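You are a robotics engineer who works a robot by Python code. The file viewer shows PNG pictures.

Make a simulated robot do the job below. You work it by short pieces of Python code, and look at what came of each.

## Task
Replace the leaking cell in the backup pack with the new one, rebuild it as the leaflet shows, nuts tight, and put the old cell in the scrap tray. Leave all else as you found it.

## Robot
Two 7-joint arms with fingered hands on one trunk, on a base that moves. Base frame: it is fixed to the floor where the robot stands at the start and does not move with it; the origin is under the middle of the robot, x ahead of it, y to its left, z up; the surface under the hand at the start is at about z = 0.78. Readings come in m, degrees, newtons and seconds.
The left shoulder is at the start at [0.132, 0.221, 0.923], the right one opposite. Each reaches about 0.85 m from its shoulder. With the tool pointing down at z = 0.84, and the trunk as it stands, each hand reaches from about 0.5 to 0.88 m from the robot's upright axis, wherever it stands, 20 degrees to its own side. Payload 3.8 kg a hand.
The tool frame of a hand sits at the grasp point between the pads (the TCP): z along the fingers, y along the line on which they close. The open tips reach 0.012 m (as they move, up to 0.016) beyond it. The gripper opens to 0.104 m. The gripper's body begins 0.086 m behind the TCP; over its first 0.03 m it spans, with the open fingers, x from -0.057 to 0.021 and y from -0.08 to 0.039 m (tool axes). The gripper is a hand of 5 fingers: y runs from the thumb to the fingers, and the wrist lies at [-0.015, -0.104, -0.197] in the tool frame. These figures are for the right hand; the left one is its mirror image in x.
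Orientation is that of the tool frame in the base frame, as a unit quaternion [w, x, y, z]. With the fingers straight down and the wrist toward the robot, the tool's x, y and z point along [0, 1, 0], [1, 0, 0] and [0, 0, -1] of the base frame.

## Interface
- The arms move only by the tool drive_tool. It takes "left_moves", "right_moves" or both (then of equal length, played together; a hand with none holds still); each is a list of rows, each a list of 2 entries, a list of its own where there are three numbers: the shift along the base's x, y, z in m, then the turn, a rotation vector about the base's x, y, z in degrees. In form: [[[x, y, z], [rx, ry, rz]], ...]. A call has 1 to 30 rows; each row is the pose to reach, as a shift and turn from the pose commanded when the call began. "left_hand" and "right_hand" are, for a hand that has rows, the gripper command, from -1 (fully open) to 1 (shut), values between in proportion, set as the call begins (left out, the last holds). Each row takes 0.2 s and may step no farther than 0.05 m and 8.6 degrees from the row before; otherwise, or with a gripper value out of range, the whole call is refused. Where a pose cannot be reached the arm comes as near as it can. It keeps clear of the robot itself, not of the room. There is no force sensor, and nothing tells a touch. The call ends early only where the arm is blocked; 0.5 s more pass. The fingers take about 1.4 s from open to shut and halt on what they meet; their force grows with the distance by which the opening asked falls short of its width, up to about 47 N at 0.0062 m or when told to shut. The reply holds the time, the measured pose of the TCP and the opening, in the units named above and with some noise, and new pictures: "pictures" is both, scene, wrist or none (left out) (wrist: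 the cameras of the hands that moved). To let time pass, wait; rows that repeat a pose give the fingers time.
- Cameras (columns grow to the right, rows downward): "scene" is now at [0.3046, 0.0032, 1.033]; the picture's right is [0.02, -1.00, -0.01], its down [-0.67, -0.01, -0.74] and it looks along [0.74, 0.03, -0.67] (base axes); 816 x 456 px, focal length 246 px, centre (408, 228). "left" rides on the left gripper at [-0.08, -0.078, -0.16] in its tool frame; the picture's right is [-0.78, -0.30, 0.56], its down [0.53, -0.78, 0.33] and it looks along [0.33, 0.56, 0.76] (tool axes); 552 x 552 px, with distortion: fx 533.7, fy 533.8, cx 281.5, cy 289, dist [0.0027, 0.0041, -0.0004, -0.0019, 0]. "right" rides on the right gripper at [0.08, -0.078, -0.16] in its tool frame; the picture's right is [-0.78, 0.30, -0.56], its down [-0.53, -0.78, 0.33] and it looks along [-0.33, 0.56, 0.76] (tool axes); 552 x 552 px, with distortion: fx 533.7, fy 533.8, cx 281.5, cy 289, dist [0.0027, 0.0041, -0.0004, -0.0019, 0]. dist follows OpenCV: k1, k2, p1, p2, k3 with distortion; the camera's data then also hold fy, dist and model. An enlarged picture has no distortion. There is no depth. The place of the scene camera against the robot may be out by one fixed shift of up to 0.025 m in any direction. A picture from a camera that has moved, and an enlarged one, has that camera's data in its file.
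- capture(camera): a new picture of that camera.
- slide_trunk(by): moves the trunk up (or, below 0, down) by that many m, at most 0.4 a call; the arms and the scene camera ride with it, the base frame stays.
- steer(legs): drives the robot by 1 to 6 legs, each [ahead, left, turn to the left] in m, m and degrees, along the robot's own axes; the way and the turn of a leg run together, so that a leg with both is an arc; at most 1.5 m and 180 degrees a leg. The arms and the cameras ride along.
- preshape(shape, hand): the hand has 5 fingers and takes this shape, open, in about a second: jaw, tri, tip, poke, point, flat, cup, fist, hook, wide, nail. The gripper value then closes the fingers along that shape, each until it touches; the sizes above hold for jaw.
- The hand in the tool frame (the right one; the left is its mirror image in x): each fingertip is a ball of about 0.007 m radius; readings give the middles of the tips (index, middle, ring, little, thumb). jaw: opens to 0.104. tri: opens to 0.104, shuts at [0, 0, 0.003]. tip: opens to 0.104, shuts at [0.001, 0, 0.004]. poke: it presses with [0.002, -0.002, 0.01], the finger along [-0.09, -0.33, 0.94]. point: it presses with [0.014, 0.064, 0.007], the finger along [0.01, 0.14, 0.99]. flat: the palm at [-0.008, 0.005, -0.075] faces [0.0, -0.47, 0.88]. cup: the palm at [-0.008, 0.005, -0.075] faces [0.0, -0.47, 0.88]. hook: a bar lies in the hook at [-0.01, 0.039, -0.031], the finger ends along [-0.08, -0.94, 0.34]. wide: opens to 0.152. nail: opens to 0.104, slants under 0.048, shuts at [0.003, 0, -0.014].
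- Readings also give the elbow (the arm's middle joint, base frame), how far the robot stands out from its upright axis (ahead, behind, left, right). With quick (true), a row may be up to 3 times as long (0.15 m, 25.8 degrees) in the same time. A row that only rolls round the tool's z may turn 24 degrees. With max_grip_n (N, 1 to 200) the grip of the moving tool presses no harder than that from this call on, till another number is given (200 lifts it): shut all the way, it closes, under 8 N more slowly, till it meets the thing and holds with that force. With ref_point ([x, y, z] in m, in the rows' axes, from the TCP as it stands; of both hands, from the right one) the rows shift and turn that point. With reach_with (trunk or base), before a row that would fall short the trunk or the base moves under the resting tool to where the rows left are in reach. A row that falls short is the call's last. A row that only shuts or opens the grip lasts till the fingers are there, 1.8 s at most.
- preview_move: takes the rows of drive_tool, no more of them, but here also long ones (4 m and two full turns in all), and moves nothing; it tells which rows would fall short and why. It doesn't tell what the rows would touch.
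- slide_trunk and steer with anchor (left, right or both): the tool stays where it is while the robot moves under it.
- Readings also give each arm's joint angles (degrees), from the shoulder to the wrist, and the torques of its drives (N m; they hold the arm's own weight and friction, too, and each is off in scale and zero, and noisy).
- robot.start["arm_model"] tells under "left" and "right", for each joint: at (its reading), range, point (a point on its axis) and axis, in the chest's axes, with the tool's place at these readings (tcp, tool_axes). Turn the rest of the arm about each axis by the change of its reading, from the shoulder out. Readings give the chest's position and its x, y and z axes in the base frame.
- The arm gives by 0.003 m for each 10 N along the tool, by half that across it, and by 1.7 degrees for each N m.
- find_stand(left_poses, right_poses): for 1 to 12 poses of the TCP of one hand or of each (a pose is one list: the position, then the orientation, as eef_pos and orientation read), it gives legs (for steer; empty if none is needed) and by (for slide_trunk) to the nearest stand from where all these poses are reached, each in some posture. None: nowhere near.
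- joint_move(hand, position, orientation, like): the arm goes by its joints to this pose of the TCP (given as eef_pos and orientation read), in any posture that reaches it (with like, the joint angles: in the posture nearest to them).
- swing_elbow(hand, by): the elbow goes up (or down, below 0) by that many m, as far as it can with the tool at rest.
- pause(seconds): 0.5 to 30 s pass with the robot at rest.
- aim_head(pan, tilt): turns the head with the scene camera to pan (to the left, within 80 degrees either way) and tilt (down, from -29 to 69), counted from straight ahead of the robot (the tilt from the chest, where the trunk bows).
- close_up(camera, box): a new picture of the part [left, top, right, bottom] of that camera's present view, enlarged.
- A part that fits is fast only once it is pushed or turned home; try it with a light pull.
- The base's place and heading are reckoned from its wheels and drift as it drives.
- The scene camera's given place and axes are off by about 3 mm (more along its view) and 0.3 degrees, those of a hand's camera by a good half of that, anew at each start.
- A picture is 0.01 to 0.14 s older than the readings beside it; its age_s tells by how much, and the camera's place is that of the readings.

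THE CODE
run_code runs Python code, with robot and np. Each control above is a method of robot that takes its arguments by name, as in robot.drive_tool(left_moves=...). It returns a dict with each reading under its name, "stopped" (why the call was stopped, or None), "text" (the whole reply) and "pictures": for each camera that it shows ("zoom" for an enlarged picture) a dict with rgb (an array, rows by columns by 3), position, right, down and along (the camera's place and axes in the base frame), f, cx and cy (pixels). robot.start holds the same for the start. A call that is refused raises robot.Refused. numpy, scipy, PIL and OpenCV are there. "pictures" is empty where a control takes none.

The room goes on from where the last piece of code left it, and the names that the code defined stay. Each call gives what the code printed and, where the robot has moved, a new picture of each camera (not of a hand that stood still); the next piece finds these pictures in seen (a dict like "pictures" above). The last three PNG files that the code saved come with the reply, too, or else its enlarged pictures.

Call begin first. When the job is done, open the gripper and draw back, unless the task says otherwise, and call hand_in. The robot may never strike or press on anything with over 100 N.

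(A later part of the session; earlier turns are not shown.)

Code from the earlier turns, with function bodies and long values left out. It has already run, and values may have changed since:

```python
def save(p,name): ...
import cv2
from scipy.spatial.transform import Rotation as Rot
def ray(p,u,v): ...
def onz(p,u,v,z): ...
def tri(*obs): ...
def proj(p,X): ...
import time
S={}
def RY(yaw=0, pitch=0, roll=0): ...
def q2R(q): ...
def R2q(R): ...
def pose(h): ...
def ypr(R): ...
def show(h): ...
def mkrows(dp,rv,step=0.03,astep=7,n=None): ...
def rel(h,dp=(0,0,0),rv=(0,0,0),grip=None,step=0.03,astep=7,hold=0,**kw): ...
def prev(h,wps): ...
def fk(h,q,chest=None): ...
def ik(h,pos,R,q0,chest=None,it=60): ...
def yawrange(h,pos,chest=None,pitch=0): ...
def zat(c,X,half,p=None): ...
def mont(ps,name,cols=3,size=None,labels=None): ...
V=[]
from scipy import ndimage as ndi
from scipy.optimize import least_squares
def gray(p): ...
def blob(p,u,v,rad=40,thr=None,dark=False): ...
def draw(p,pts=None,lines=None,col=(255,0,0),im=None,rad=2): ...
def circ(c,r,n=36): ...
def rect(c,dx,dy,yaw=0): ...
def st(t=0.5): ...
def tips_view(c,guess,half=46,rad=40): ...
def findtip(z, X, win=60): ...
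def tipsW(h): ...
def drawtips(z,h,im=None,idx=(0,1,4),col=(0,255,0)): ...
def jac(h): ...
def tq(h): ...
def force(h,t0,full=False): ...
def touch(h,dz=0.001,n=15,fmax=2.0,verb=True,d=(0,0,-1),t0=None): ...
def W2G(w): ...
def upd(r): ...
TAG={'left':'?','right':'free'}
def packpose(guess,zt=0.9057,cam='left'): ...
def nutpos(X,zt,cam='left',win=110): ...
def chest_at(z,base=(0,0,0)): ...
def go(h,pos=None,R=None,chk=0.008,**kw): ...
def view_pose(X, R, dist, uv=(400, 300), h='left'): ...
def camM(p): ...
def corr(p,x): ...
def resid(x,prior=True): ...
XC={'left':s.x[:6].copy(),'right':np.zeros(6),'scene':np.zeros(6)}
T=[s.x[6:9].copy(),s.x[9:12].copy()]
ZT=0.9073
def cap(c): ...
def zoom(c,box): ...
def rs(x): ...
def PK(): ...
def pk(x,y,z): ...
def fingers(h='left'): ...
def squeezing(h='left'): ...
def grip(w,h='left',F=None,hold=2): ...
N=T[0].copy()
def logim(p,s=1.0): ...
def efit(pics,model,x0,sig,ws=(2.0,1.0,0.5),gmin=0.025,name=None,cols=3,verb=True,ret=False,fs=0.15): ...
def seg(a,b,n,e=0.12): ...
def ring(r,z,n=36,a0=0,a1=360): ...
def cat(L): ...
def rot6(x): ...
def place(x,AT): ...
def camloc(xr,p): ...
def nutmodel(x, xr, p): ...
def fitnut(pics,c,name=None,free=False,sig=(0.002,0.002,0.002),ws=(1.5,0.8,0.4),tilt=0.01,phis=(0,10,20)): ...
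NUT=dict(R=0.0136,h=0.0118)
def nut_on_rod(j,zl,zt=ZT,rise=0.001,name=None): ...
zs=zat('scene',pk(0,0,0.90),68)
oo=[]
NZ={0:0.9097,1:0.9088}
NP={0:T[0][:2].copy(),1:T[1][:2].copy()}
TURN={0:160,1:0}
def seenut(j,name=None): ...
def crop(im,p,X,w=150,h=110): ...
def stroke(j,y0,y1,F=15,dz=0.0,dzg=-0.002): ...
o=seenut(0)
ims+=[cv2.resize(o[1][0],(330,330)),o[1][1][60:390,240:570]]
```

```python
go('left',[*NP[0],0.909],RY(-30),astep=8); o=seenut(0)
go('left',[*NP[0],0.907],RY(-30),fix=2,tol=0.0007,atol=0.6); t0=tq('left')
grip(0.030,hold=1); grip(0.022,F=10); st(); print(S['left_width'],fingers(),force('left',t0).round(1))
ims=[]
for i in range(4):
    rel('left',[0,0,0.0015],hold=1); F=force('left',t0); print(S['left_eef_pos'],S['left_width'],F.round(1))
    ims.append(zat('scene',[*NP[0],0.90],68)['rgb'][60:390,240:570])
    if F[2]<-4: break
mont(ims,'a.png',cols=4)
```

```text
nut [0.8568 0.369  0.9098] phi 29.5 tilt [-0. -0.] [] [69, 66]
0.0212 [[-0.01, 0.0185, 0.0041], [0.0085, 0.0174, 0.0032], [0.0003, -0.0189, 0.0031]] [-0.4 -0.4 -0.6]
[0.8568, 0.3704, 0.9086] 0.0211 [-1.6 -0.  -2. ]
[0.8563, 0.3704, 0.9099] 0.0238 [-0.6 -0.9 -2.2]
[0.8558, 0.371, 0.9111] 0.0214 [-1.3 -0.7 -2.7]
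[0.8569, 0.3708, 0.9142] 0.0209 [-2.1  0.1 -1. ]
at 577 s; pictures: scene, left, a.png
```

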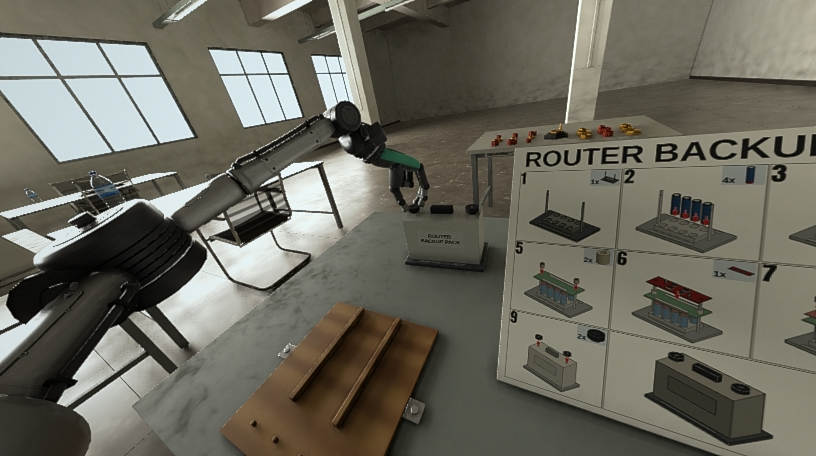

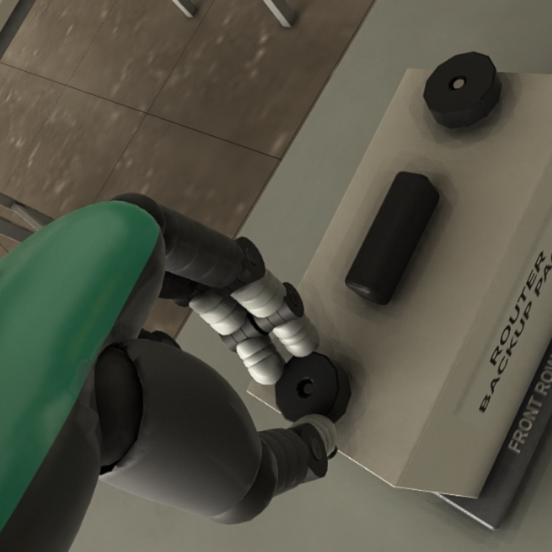

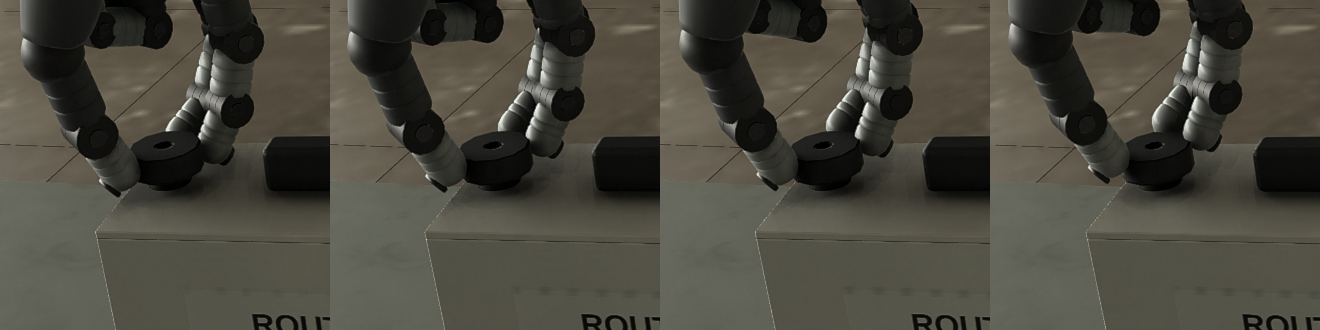

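```python
grip(0.042); go('left',[*NP[0],0.909],RY(-30)); o=seenut(0)
go('left',[*NP[0],0.9068],RY(-30),fix=2,tol=0.0007,atol=0.6); t0=tq('left')
grip(0.030,hold=1); grip(0.020,F=15); st(); print(S['left_width'],fingers(),force('left',t0).round(1))
ims=[]
for i in range(8):
    if i: rel('left',rv=[0,0,8],astep=4); st()
    c=[*NP[0],NZ[0]]; zl=zat('left',np.array(c)-[0,0,0.004],70)
    print('yaw',ypr(pose('left')[1])[0].round(1),S['left_width'],fingers(),end=' ')
    o=fitnut([zl],c,sig=(0.002,0.002,0.0005),ws=(2,1,0.5)); ims.append(cv2.resize(o[1][0],(400,400)))
mont(ims,'a.png',cols=4)
```

```text
nut [0.8543 0.3684 0.9106] phi 2.2 tilt [-0.  0.] [] [67, 48]
0.0219 [[-0.0085, 0.0173, 0.0027], [0.0086, 0.0178, 0.0038], [-0.0003, -0.0173, 0.0026]] [ 0.8 -0.4 -1. ]
yaw -29.8 0.0219 [[-0.0085, 0.0173, 0.0027], [0.0086, 0.0178, 0.0038], [-0.0003, -0.0173, 0.0026]] nut [0.8557 0.3699 0.9103] phi 29.6 tilt [-0. -0.] [] [63]
yaw -22.0 0.021 [[-0.0094, 0.0172, 0.0041], [0.0086, 0.0178, 0.0038], [0.0003, -0.0173, 0.0031]] nut [0.8555 0.3686 0.9105] phi 25.4 tilt [-0. -0.] [] [62]
yaw -14.1 0.021 [[-0.0087, 0.0172, 0.0043], [0.0086, 0.0178, 0.0038], [0.0001, -0.0173, 0.0035]] nut [0.8555 0.3694 0.9102] phi 7.6 tilt [-0. -0.] [] [61]
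yaw -6.2 0.0215 [[-0.0093, 0.0182, 0.0043], [0.0097, 0.0191, 0.0041], [0.0001, -0.0173, 0.0035]] nut [0.8552 0.3683 0.9103] phi 16.2 tilt [-0. -0.] [] [62]
yaw 1.9 0.0219 [[-0.0093, 0.0182, 0.0043], [0.0088, 0.0178, 0.0041], [0.0001, -0.0173, 0.0035]] nut [0.8555 0.3685 0.9102] phi 26.3 tilt [-0. -0.] [] [66]
yaw 10.1 0.0193 [[-0.0088, 0.0184, 0.004], [0.0088, 0.0178, 0.0041], [-0.0015, -0.0164, 0.0026]] nut [0.8548 0.3692 0.9104] phi 4.5 tilt [ 0. -0.] [] [58]
yaw 18.2 0.0214 [[-0.0093, 0.0177, 0.004], [0.01, 0.0168, 0.0047], [-0.0008, -0.0165, 0.0032]] nut [0.8551 0.3688 0.9102] phi 11.6 tilt [ 0. -0.] [] [59]
yaw 25.8 0.0219 [[-0.0091, 0.0186, 0.0025], [0.0091, 0.0167, 0.0041], [0.0005, -0.0164, 0.0018]] nut [0.8545 0.3675 0.9112] phi 17.5 tilt [ 0. -0.] [] [64]
at 593 s; pictures: scene, left, a.png
```

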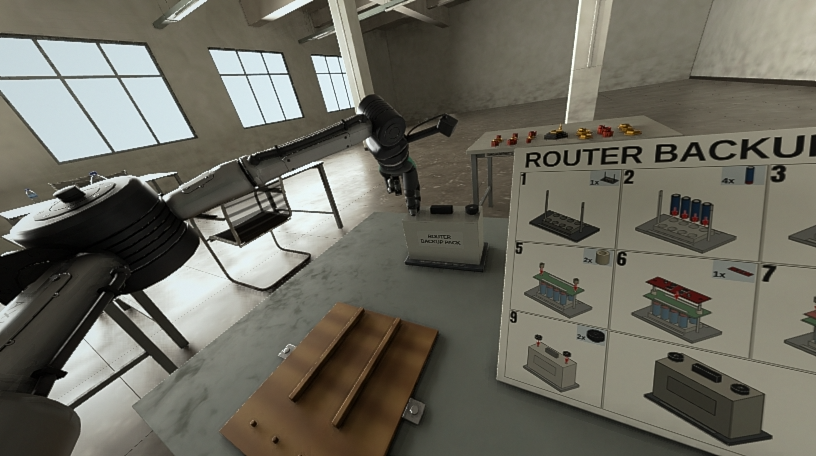

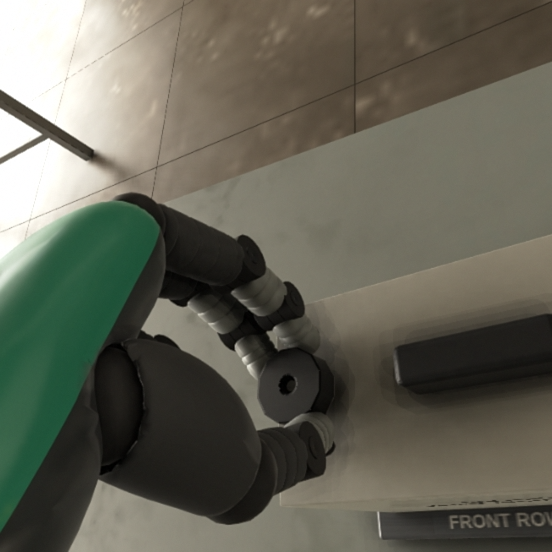

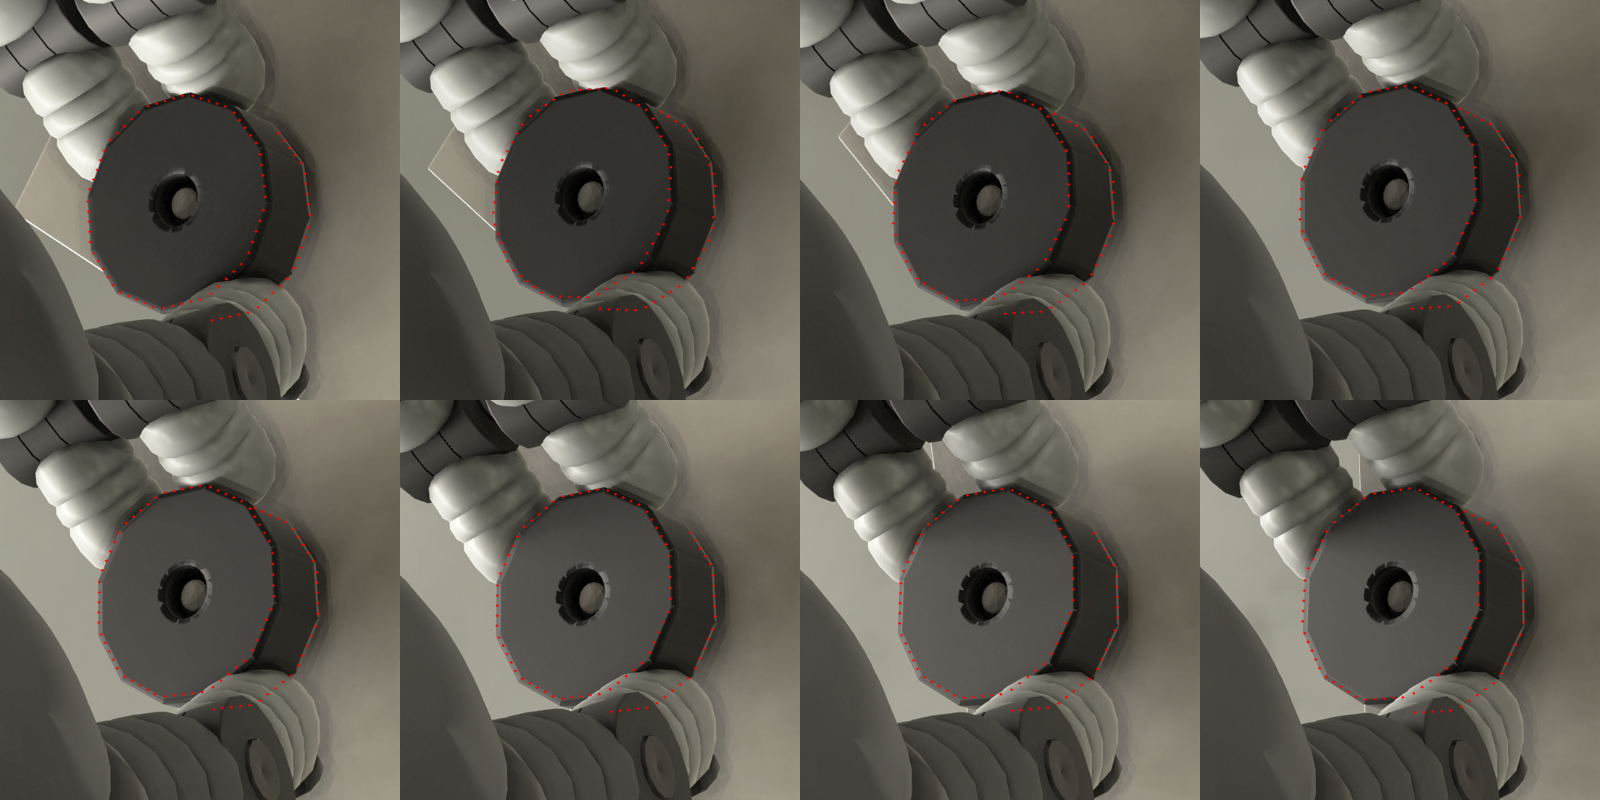

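```python
TURN[0]+=48
def nutz_scene(j,z0):
    zs=zat('scene',[*NP[j],z0],68)
    o=fitnut([zs],[*NP[j],z0],sig=(0.0005,0.0005,0.004),ws=(3,1.5,0.7,0.4),phis=(0,15)); return o,zs
def unscrew(j,n,y0=-70,y1=90):
    ims=[]; free=False
    for i in range(n):
        o=stroke(j,y0,y1,dz=0.0005); t1=tq('left')
        rel('left',[0,0,0.004],step=0.002); F=force('left',t1); st()
        o2,zs=nutz_scene(j,NZ[j]+0.002); up=o2[0][2]-NZ[j]
        print('   turn',TURN[j],'z',round(NZ[j],4),'pull F',F.round(1),'up mm',round(up*1000,1))
        ims.append(crop(o2[1][0],zs,[*NP[j],NZ[j]-0.003]))
        if up>0.0025 and o2[2][0]>25: free=True; break
        grip(0.042)
    mont(ims,'a.png',cols=5); return free
grip(0.042)
print(unscrew(0,5))
```

```text
nut [0.8562 0.3684 0.9104] phi 12.3 tilt [-0.  0.] [] [41, 65]
  stroke 0 w 0.0215 0.0226 tcp [0.8556, 0.369, 0.9064] yaw 90.0
nut [0.8564 0.3682 0.9112] phi 9.7 tilt [0. 0.] [] [58]
   turn 818 z 0.9104 pull F [ 0.8 -0.1 -2.5] up mm 0.8
nut [0.8584 0.3694 0.9103] phi 8.9 tilt [-0. -0.] [] [52, 65]
  stroke 0 w 0.0223 0.0211 tcp [0.8581, 0.369, 0.9091] yaw 89.9
nut [0.8579 0.3703 0.9106] phi 2.4 tilt [ 0. -0.] [] [57]
   turn 978 z 0.9103 pull F [ 0.6  0.1 -1.6] up mm 0.3
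nut [0.8586 0.3695 0.9107] phi 23.5 tilt [-0. -0.] [] [55, 65]
  stroke 0 w 0.0213 0.0224 tcp [0.8587, 0.3686, 0.9091] yaw 90.1
nut [0.8584 0.3702 0.9108] phi 2.6 tilt [ 0. -0.] [] [51]
   turn 1138 z 0.9107 pull F [ 2.5 -0.3 -4.8] up mm 0.1
nut [0.8582 0.3693 0.9111] phi 12.7 tilt [-0. -0.] [] [68, 61]
  stroke 0 w 0.0219 0.0209 tcp [0.8566, 0.3679, 0.9119] yaw 90.0
nut [0.8582 0.3698 0.9114] phi 4.9 tilt [-0. -0.] [] [50]
   turn 1298 z 0.9111 pull F [ 0.5 -0.3 -1.7] up mm 0.2
nut [0.8584 0.3694 0.9115] phi 14.9 tilt [-0. -0.] [] [69, 60]
  stroke 0 w 0.022 0.0212 tcp [0.8578, 0.3688, 0.9086] yaw 89.8
nut [0.8582 0.37   0.9118] phi 6.5 tilt [-0. -0.] [] [51]
   turn 1458 z 0.9115 pull F [-0.2  1.  -6.2] up mm 0.3
False
at 691 s; pictures: scene, left, a.png
```

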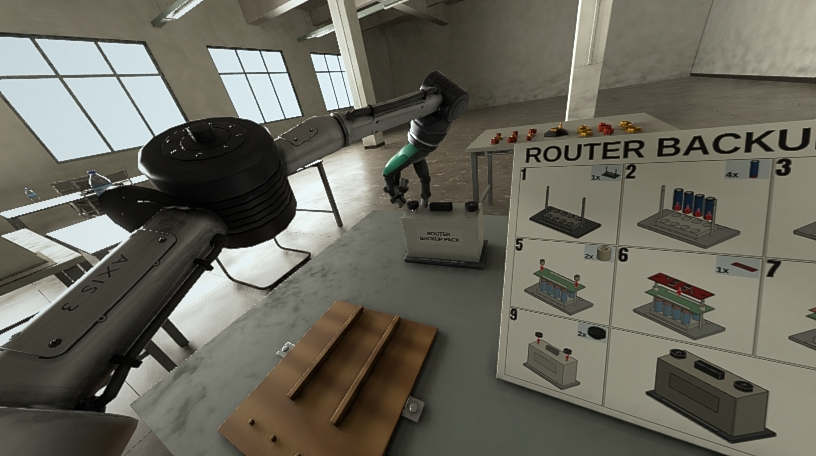

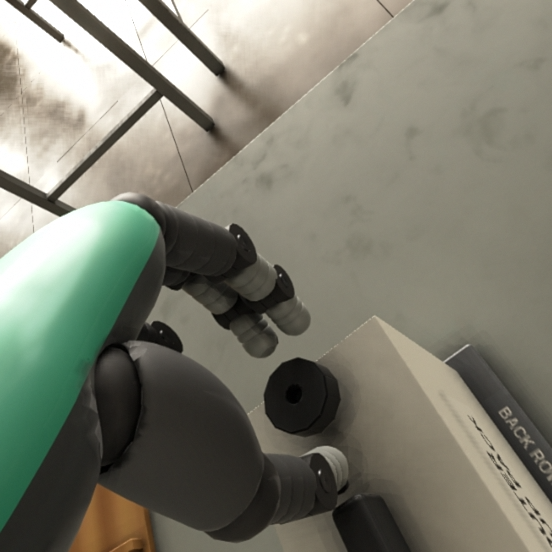

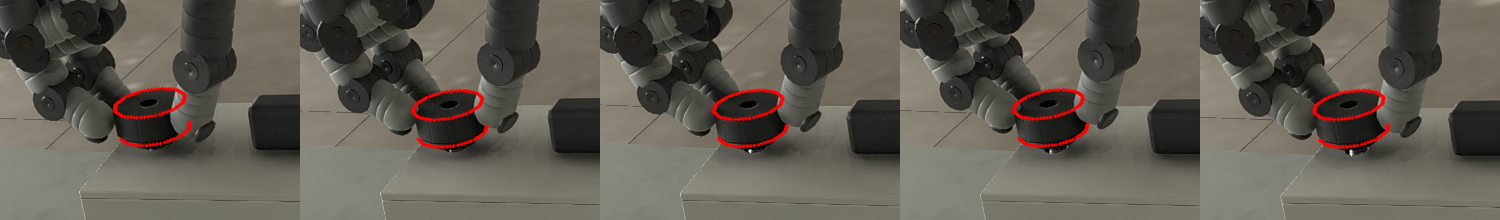

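```python
t_=time.time(); print(unscrew(0,7)); print(time.time()-t_)
```

```text
nut [0.8582 0.369  0.9121] phi 5.2 tilt [-0.  0.] [] [58, 62]
  stroke 0 w 0.0191 0.0208 tcp [0.8588, 0.3674, 0.912] yaw 90.1
nut [0.8578 0.3699 0.9123] phi 3.8 tilt [-0. -0.] [] [59]
   turn 1618 z 0.9121 pull F [ 0.9 -0.1 -2.8] up mm 0.2
nut [0.8578 0.3698 0.9123] phi 29.7 tilt [-0. -0.] [] [62, 56]
  stroke 0 w 0.0212 0.0224 tcp [0.8575, 0.369, 0.912] yaw 89.9
nut [0.8578 0.37   0.9171] phi 2.2 tilt [-0.  0.] [] [39]
   turn 1778 z 0.9123 pull F [ 1.  -0.4 -0.2] up mm 4.8
True
79.68810033798218
at 728 s; pictures: scene, left, a.png
```

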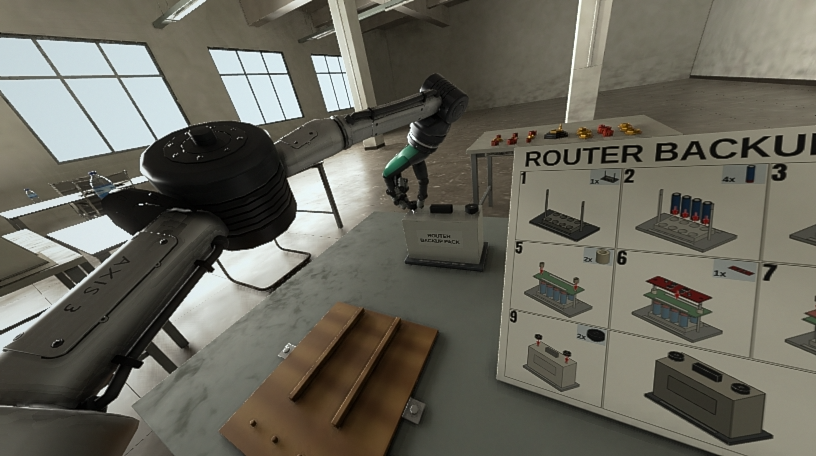

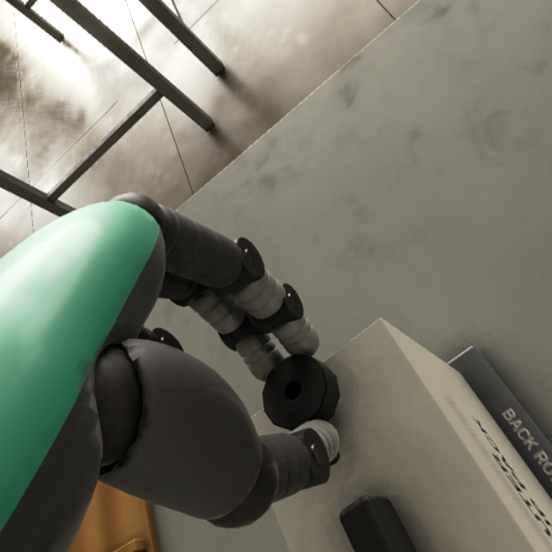

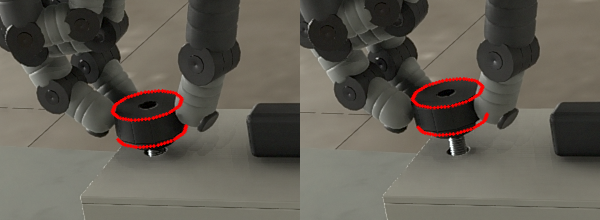

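```python
t0=tq('left')
for i in range(4):
    rel('left',[0,0,0.003],step=0.0015); print(S['left_eef_pos'],S['left_width'],force('left',t0).round(1))
rel('left',[0,0,0.015],step=0.005); st()
p,R=pose('left'); zs=zat('scene',p-[0,0,0.015],68); zl=zat('left',p-[0,0,0.003],70)
o=fitnut([zl,zs],p+[0,0,0.001],sig=(0.002,0.002,0.003),ws=(2.5,1.2,0.6,0.4),tilt=5); print('in hand',R.inv().apply(o[0][:3]-p))
mont([o[1][0],zs],'a.png')
```

```text
[0.857, 0.3698, 0.9177] 0.0193 [-0.2 -0.4 -0.7]
[0.857, 0.369, 0.9202] 0.0209 [ 0.2 -0.1 -0.7]
[0.857, 0.3704, 0.9243] 0.0214 [-0.7  1.6  0.1]
[0.8567, 0.3697, 0.9275] 0.0204 [-0.6  1.4 -0.2]
nut [0.8569 0.3687 0.9428] phi 3.4 tilt [-4.9 -0.1] [] [56, 51]
in hand [0.0003 0.0005 0.0007]
at 733 s; pictures: scene, left, a.png
```

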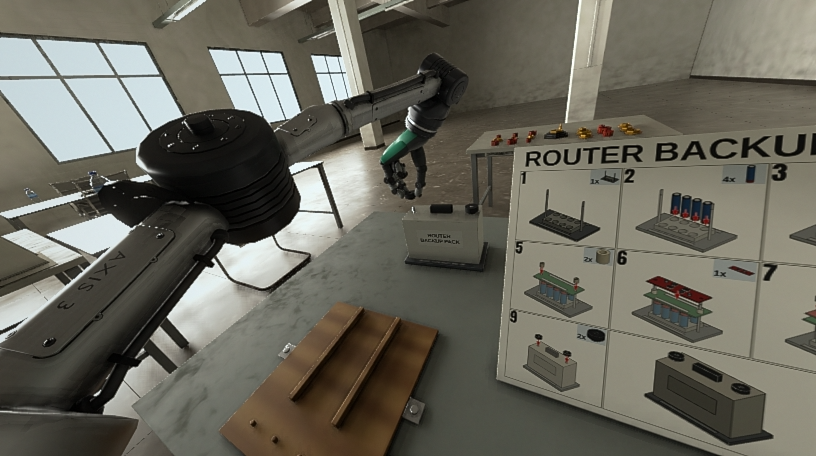

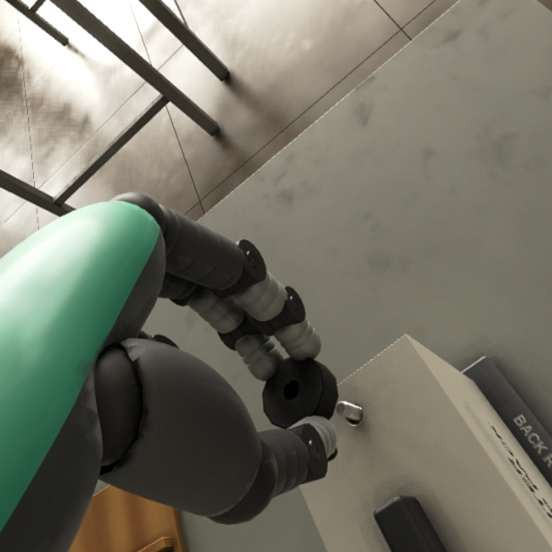

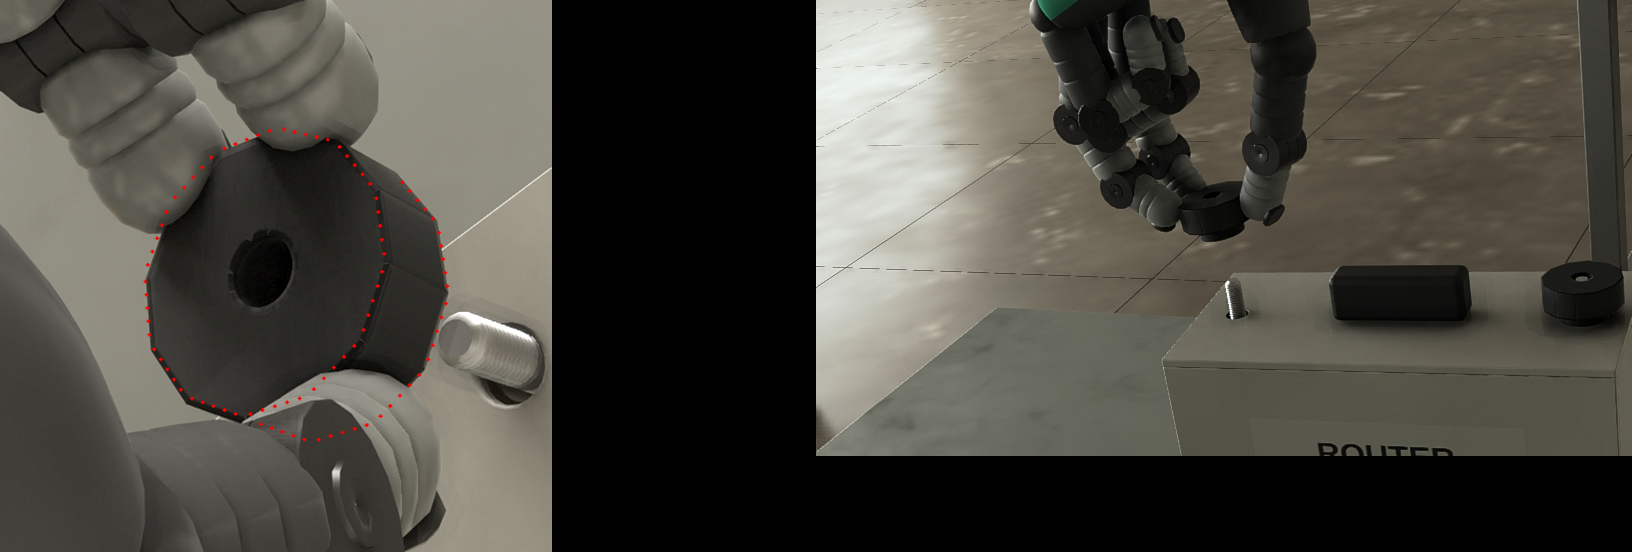

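```python
def setdown(h='left',n=14,dz=0.0015,fmax=1.8,verb=True):
    st(); t0=tq(h)
    for i in range(n):
        rel(h,[0,0,-dz],hold=1); F=force(h,t0)
        if verb: print('   ',S[h+'_eef_pos'],F.round(1))
        if F[2]>fmax: return True
    return False
rel('left',[-0.137,0.12,0.0],rv=[0,0,-75],step=0.03,astep=8)
go('left',[0.715,0.49,0.803],RY(15),step=0.025); print(S['left_width'])
print(setdown(n=9))
grip(0.042); st(); p,_=pose('left'); PLACE={'nut0':p.copy()}
rel('left',[0,0,0.04],step=0.015); st(); TAG['left']='free'
mont([zat('left',[p[0],p[1],0.79],70),zat('scene',[p[0],p[1],0.79],68)],'a.png')
```

```text
0.0211
    [0.7172, 0.4909, 0.7994] [-1.4 -0.1  1.4]
    [0.7164, 0.4901, 0.798] [-0.5 -0.1  0.6]
    [0.7162, 0.4907, 0.7978] [-0.6 -0.   1. ]
    [0.7161, 0.4895, 0.7959] [-0.2 -0.1  1.2]
    [0.7169, 0.4909, 0.7955] [-0.9 -0.2  1.8]
True
at 745 s; pictures: scene, left, a.png
```

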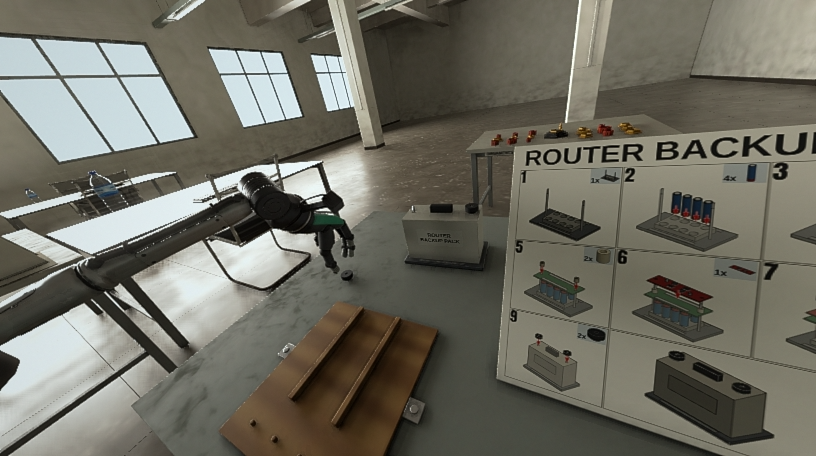

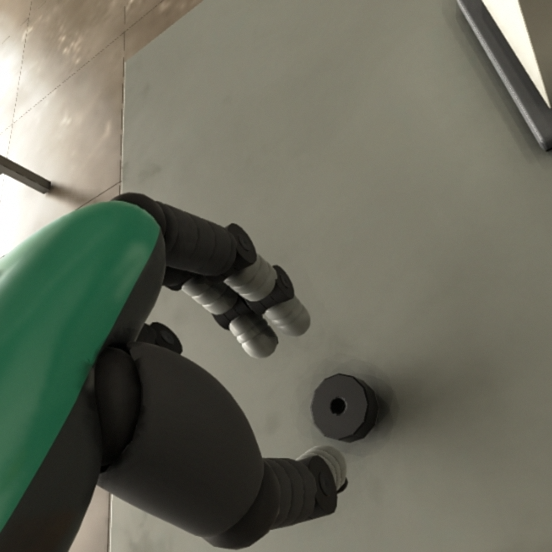

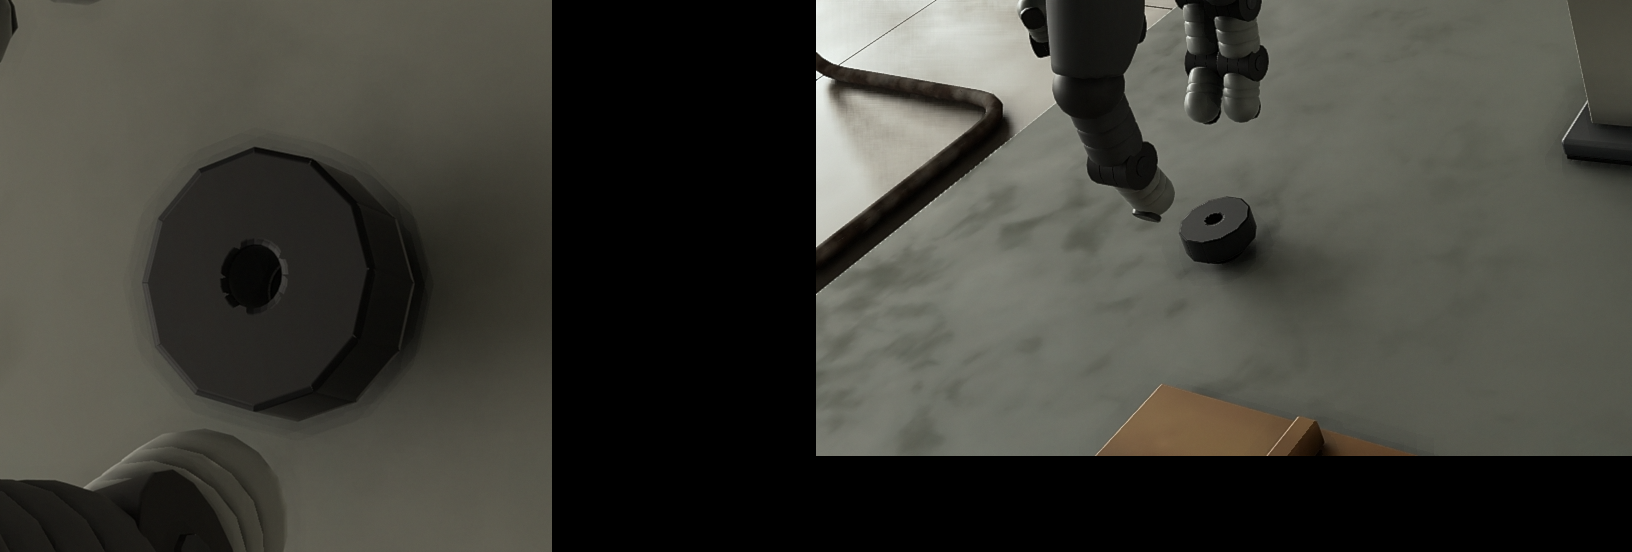

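```python
ps=cap('scene'); v3=corr(V[3][0],XC['left'])
LT,e=tri((ps,513,146),(v3,417,71)); print(LT,e); LB=onz(ps,497,379,0.783); print(LB)
LEAF=np.array([LB+(LT-LB)*a+np.array([0.008*b/0.43,-b,0]) for a in np.linspace(0,1,30) for b in np.linspace(0,0.43,40)])
def arm_caps(h,q,chest=None):
    p,Rm,pts,ax=fk(h,q,chest); s=1 if h=='left' else -1
    cam=p+Rm@[-0.08*s,-0.078,-0.16]; palm=p+Rm@[0.015*s,-0.02,-0.10]
    return [('upper',pts[1],pts[3],0.05),('elbow',pts[3],pts[3],0.08),('fore',pts[3],pts[5],0.04),('wrist',pts[5],pts[6],0.05),('hand',pts[6],palm,0.045),('cam',cam,cam-Rm@[-0.33*s*0.02,0.56*0.02,0.76*0.02],0.035),('fing',palm,p,0.05)]
def clear(h,q,P=None,chest=None):
    P=LEAF if P is None else P; out=[]
    for n,a,b,r in arm_caps(h,q,chest):
        d=b-a; t=np.clip((P-a)@d/max(d@d,1e-9),0,1); out.append((round(float(np.linalg.norm(P-a-t[:,None]*d,axis=1).min()-r),3),n))
    return min(out)
q=np.array([121,49,-84,81,74,-74,34.])
for rng in(range(0,100,10),range(0,-110,-10)):
    qq=q.copy()
    for y in rng:
        qq,ok=ik('left',np.array([0.872,0.24,0.907]),RY(y),qq); print(y,ok,clear('left',qq),end=' | ')
    print()
go('left',[0.76,0.40,0.96],RY(0)); go('left',[0.82,0.32,1.0],RY(0))
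zl=zat('left',T[1],46); tp,o=nut_on_rod(1,zl); print(tp); NP[1]=tp[:2].copy(); T[1]=tp; T[0][:2]=NP[0]
print(prev('left',[([*NP[1],0.907],RY(-90)),([*NP[1],0.907],RY(-80)),([*NP[1],0.907],RY(-70)),([*NP[1],0.907],RY(50))]).split('\n')[0])
```

```text
[0.7618 0.147  1.0468] [0.2, 0.2]
[0.6082 0.1395 0.783 ]
0 True (0.005, 'cam') | 10 True (0.015, 'cam') | 20 True (0.027, 'cam') | 30 True (0.026, 'wrist') | 40 True (0.018, 'wrist') | 50 True (0.015, 'wrist') | 60 True (0.018, 'wrist') | 70 True (0.018, 'fore') | 80 True (0.013, 'fore') | 90 True (0.005, 'fore') | 
0 True (0.005, 'cam') | -10 True (0.004, 'cam') | -20 True (0.015, 'cam') | -30 True (0.031, 'cam') | -40 True (0.049, 'cam') | -50 True (0.068, 'cam') | -60 True (0.087, 'cam') | -70 True (0.106, 'cam') | -80 True (0.122, 'fing') | -90 False (0.112, 'fing') | -100 False (0.101, 'fing') | 
nut [0.8721 0.2393 0.9096] phi 4.5 tilt [-0. -0.] [] [70]
[0.8723 0.2393 0.9073]
left hand would fall short: row 1, 2 (row 1: the arm is stretched; short by 0.008 m and 6.0 degrees; another posture of the arm reaches the last pose; with reach_with the robot looks for a place from which the rows are in reach)
at 750 s; pictures: scene, left, 1061_zoom.png
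```

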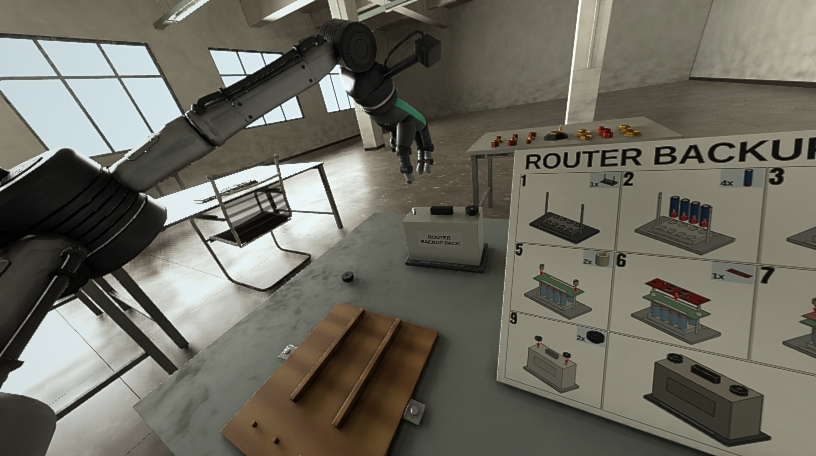

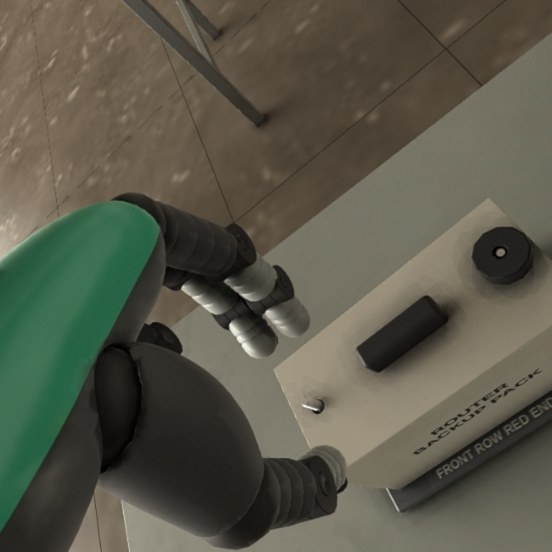

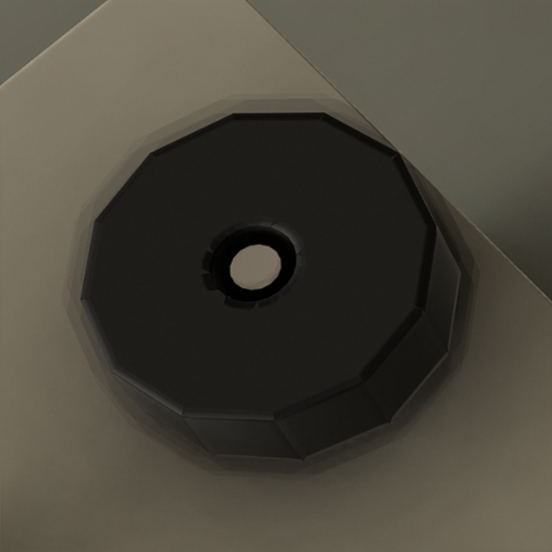

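```python
c,yaw=PK(); print(c,yaw)
grip(0.104); go('left',[c[0],c[1],0.93],RY(yaw),fix=1); t0=tq('left'); TAG['left']='?'
for i in range(3):
    rel('left',[0,0,-0.0155],step=0.005); F=force('left',t0); print(S['left_eef_pos'],F.round(1))
    if F[2]>3: break
go('left',[c[0],c[1],0.8835],RY(yaw),fix=1); t0=tq('left')
for w in(0.084,0.078,0.074,0.070,0.066,0.062):
    grip(w,F=15); st(); F=force('left',t0)
    print(w,S['left_width'],S['left_eef_pos'],fingers(),squeezing(),F.round(1))
    if np.linalg.norm(F)>8 or squeezing()<-0.062: break
mont([zat('scene',pk(0,0,0.87),90)],'a.png')
```

```text
[0.8651 0.3045 0.9073] 6.3505500619430615
[0.8661, 0.3045, 0.9158] [-0.2  0.   0.1]
[0.8627, 0.3046, 0.8977] [ 0.6 -0.6 -0.8]
[0.8639, 0.3054, 0.884] [-0.1 -0.2 -0.4]
0.084 0.0841 [0.8649, 0.3055, 0.8846] [[-0.0085, 0.0476, 0.0037], [0.0094, 0.0494, 0.0044], [-0.0002, -0.0504, 0.0026]] -0.0548 [ 0.  -0.  -0.1]
0.078 0.0755 [0.8649, 0.3055, 0.8846] [[-0.0086, 0.0466, 0.0041], [0.0092, 0.0463, 0.0037], [-0.0006, -0.047, 0.0029]] -0.0548 [-0. -0.  0.]
0.074 0.0729 [0.865, 0.3055, 0.8844] [[-0.009, 0.044, 0.0029], [0.0095, 0.0447, 0.005], [0.0003, -0.0466, 0.0025]] -0.0548 [ 0.1  0.  -0.4]
0.07 0.068 [0.8633, 0.3065, 0.8864] [[-0.0085, 0.0437, 0.0039], [0.0093, 0.0433, 0.004], [0.0002, -0.0429, 0.0021]] -0.0583 [0.5 0.2 2.5]
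0.066 0.0651 [0.8635, 0.3049, 0.8858] [[-0.0087, 0.042, 0.0045], [0.0093, 0.0411, 0.0029], [-0.0007, -0.0414, 0.0038]] -0.0653 [0.1 0.3 3.4]
at 769 s; pictures: scene, left, a.png
```

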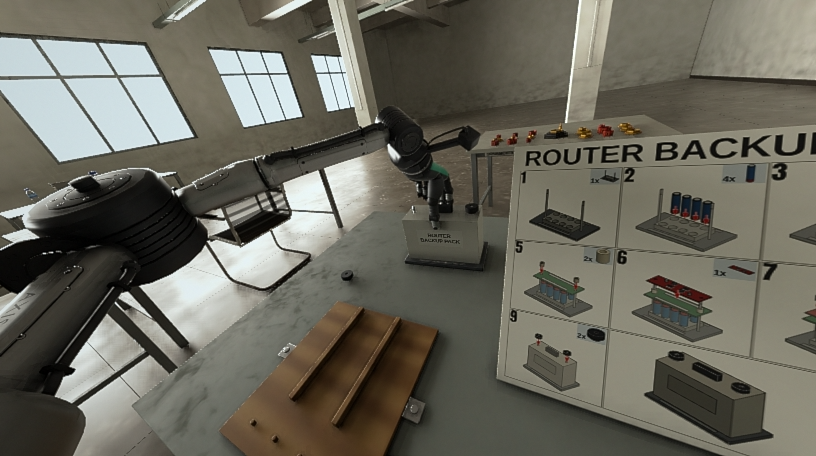

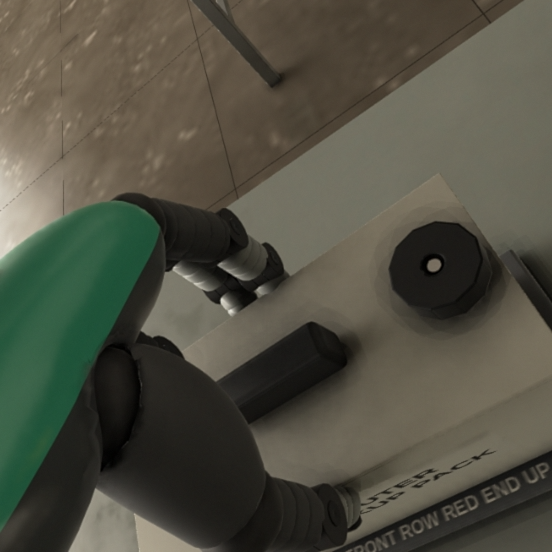

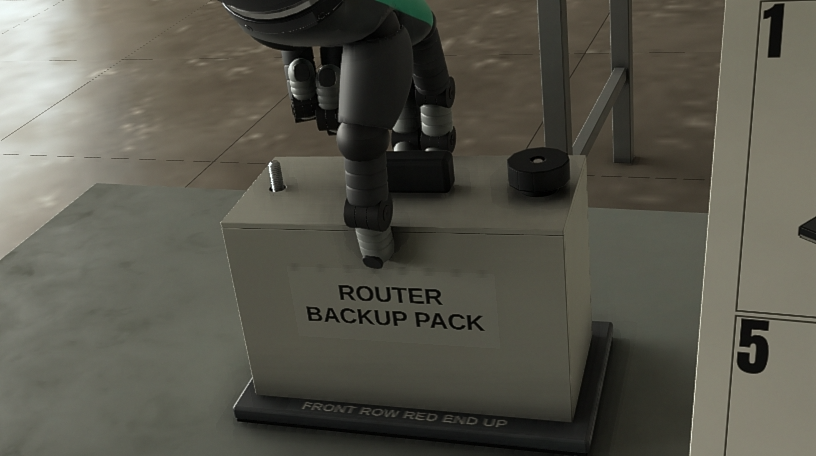

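```python
def nutR_from_left(guess):
    zl=zat('left',guess,46); b=findtip(zl,guess,win=200); return onz(zl,b[0],b[1],ZT)
p0,_=pose('left'); n0=nutR_from_left(T[1])
for i in range(2):
    rel('left',[0,0.01,0],step=0.003); p,_=pose('left'); print(p,S['left_width'],force('left',t0).round(1))
st(); p,_=pose('left'); n1=nutR_from_left(T[1]+[0,0.012,0]); print('hand',p-p0,'pack',n1-n0)
mont([zat('scene',pk(0,0,0.87),90)],'a.png')
```

```text
[0.862  0.3161 0.8863] 0.0658 [-0.3 -0.1  3.6]
[0.8617 0.3258 0.8864] 0.0683 [-1.1  0.   3. ]
hand [-0.0019  0.0212  0.0003] pack [0.011  0.0123 0.    ]
at 772 s; pictures: scene, left, a.png
```

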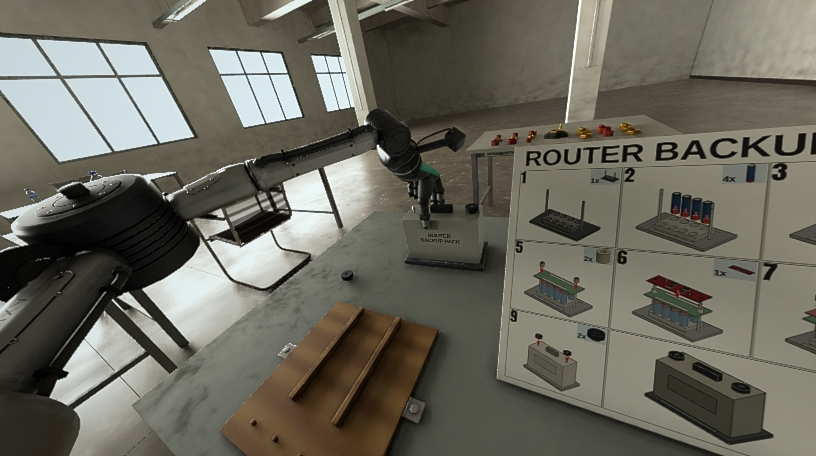

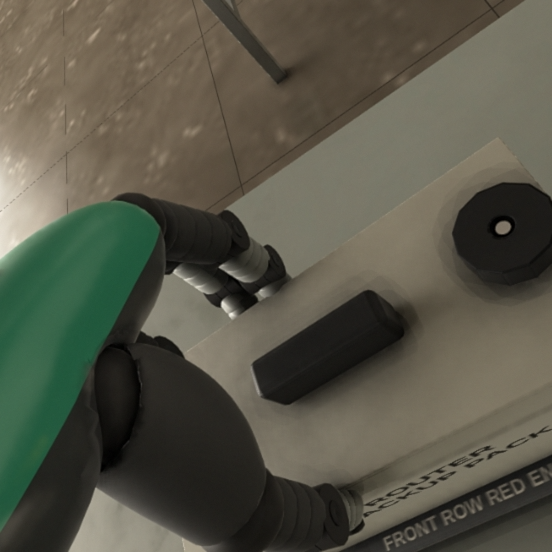

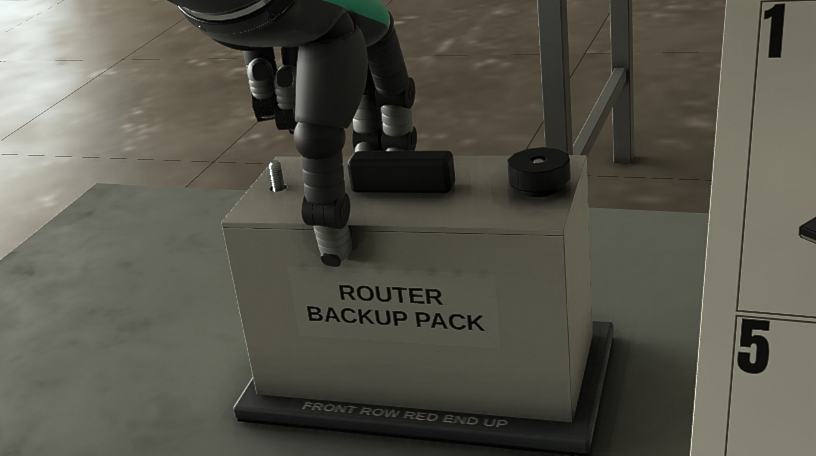

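```python
grip(0.104); rel('left',[0,0,0.06],step=0.015); st(); TAG['left']='free'
CV=dict(a=0.0385,b=0.0805,h=0.103)
def covermodel(x,xr,p):
    a=x[6] if len(x)>6 else CV['a']; b=x[7] if len(x)>7 else CV['b']; h=x[8] if len(x)>8 else CV['h']
    c=camloc(xr,p); cs=[(1,1),(1,-1),(-1,-1),(-1,1)]; L=[]; nms=[(1,0),(0,-1),(-1,0),(0,1)]
    vis=[(c[0]*n[0]+c[1]*n[1])>(CV['a'] if n[0] else CV['b']) for n in nms]
    for k in range(4):
        u=np.array([cs[k][0]*a,cs[k][1]*b,0]); v=np.array([cs[(k+1)%4][0]*a,cs[(k+1)%4][1]*b,0]); n=24 if nms[k][0] else 14
        L.append(seg(u,v,n,0.04))
        if vis[k]: L.append(seg(u-[0,0,h],v-[0,0,h],n,0.04))
        if vis[k] or vis[k-1]: L.append(seg(u,u-[0,0,h],16,0.06))
    return place(x,cat(L))
def fitcover(pics,c,yaw,sig=(0.01,0.01,0.0005,5,0.01,0.01),ws=(6,3,1.5,0.7),free=False,name=None):
    x0=[*c,yaw,0,0]+([CV['a'],CV['b'],CV['h']] if free else []); sg=list(sig)+([0.001]*3 if free else [])
    return efit(pics,covermodel,x0,sg,ws=ws,name=name,gmin=0.015,cols=2)
go('left',[0.80,0.32,1.02],RY(-15))
zs=zat('scene',pk(0,0,0.85),90); zl=zat('left',pk(0,0,0.87),190)
xc=fitcover([zs,zl],pk(0,0,0.893),PK()[1],sig=(0.003,0.003,0.002,2,0.01,0.01),free=True,name='a.png',ws=(3,1.5,0.7))
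CV=dict(a=xc[6],b=xc[7],h=xc[8])
fitcover([zs],pk(0,0,xc[2])+[0.003,0.004,0],4)
```

```text
fit [0.8646 0.3038 0.8928 6.3405 0.0059 0.0022 0.0387 0.0814 0.1032] inliers [125, 115] of [162, 132]
fit [ 0.8647  0.304   0.8926  6.1757  0.0066 -0.0016] inliers [137] of [162]
at 777 s; pictures: scene, left, a.png
```

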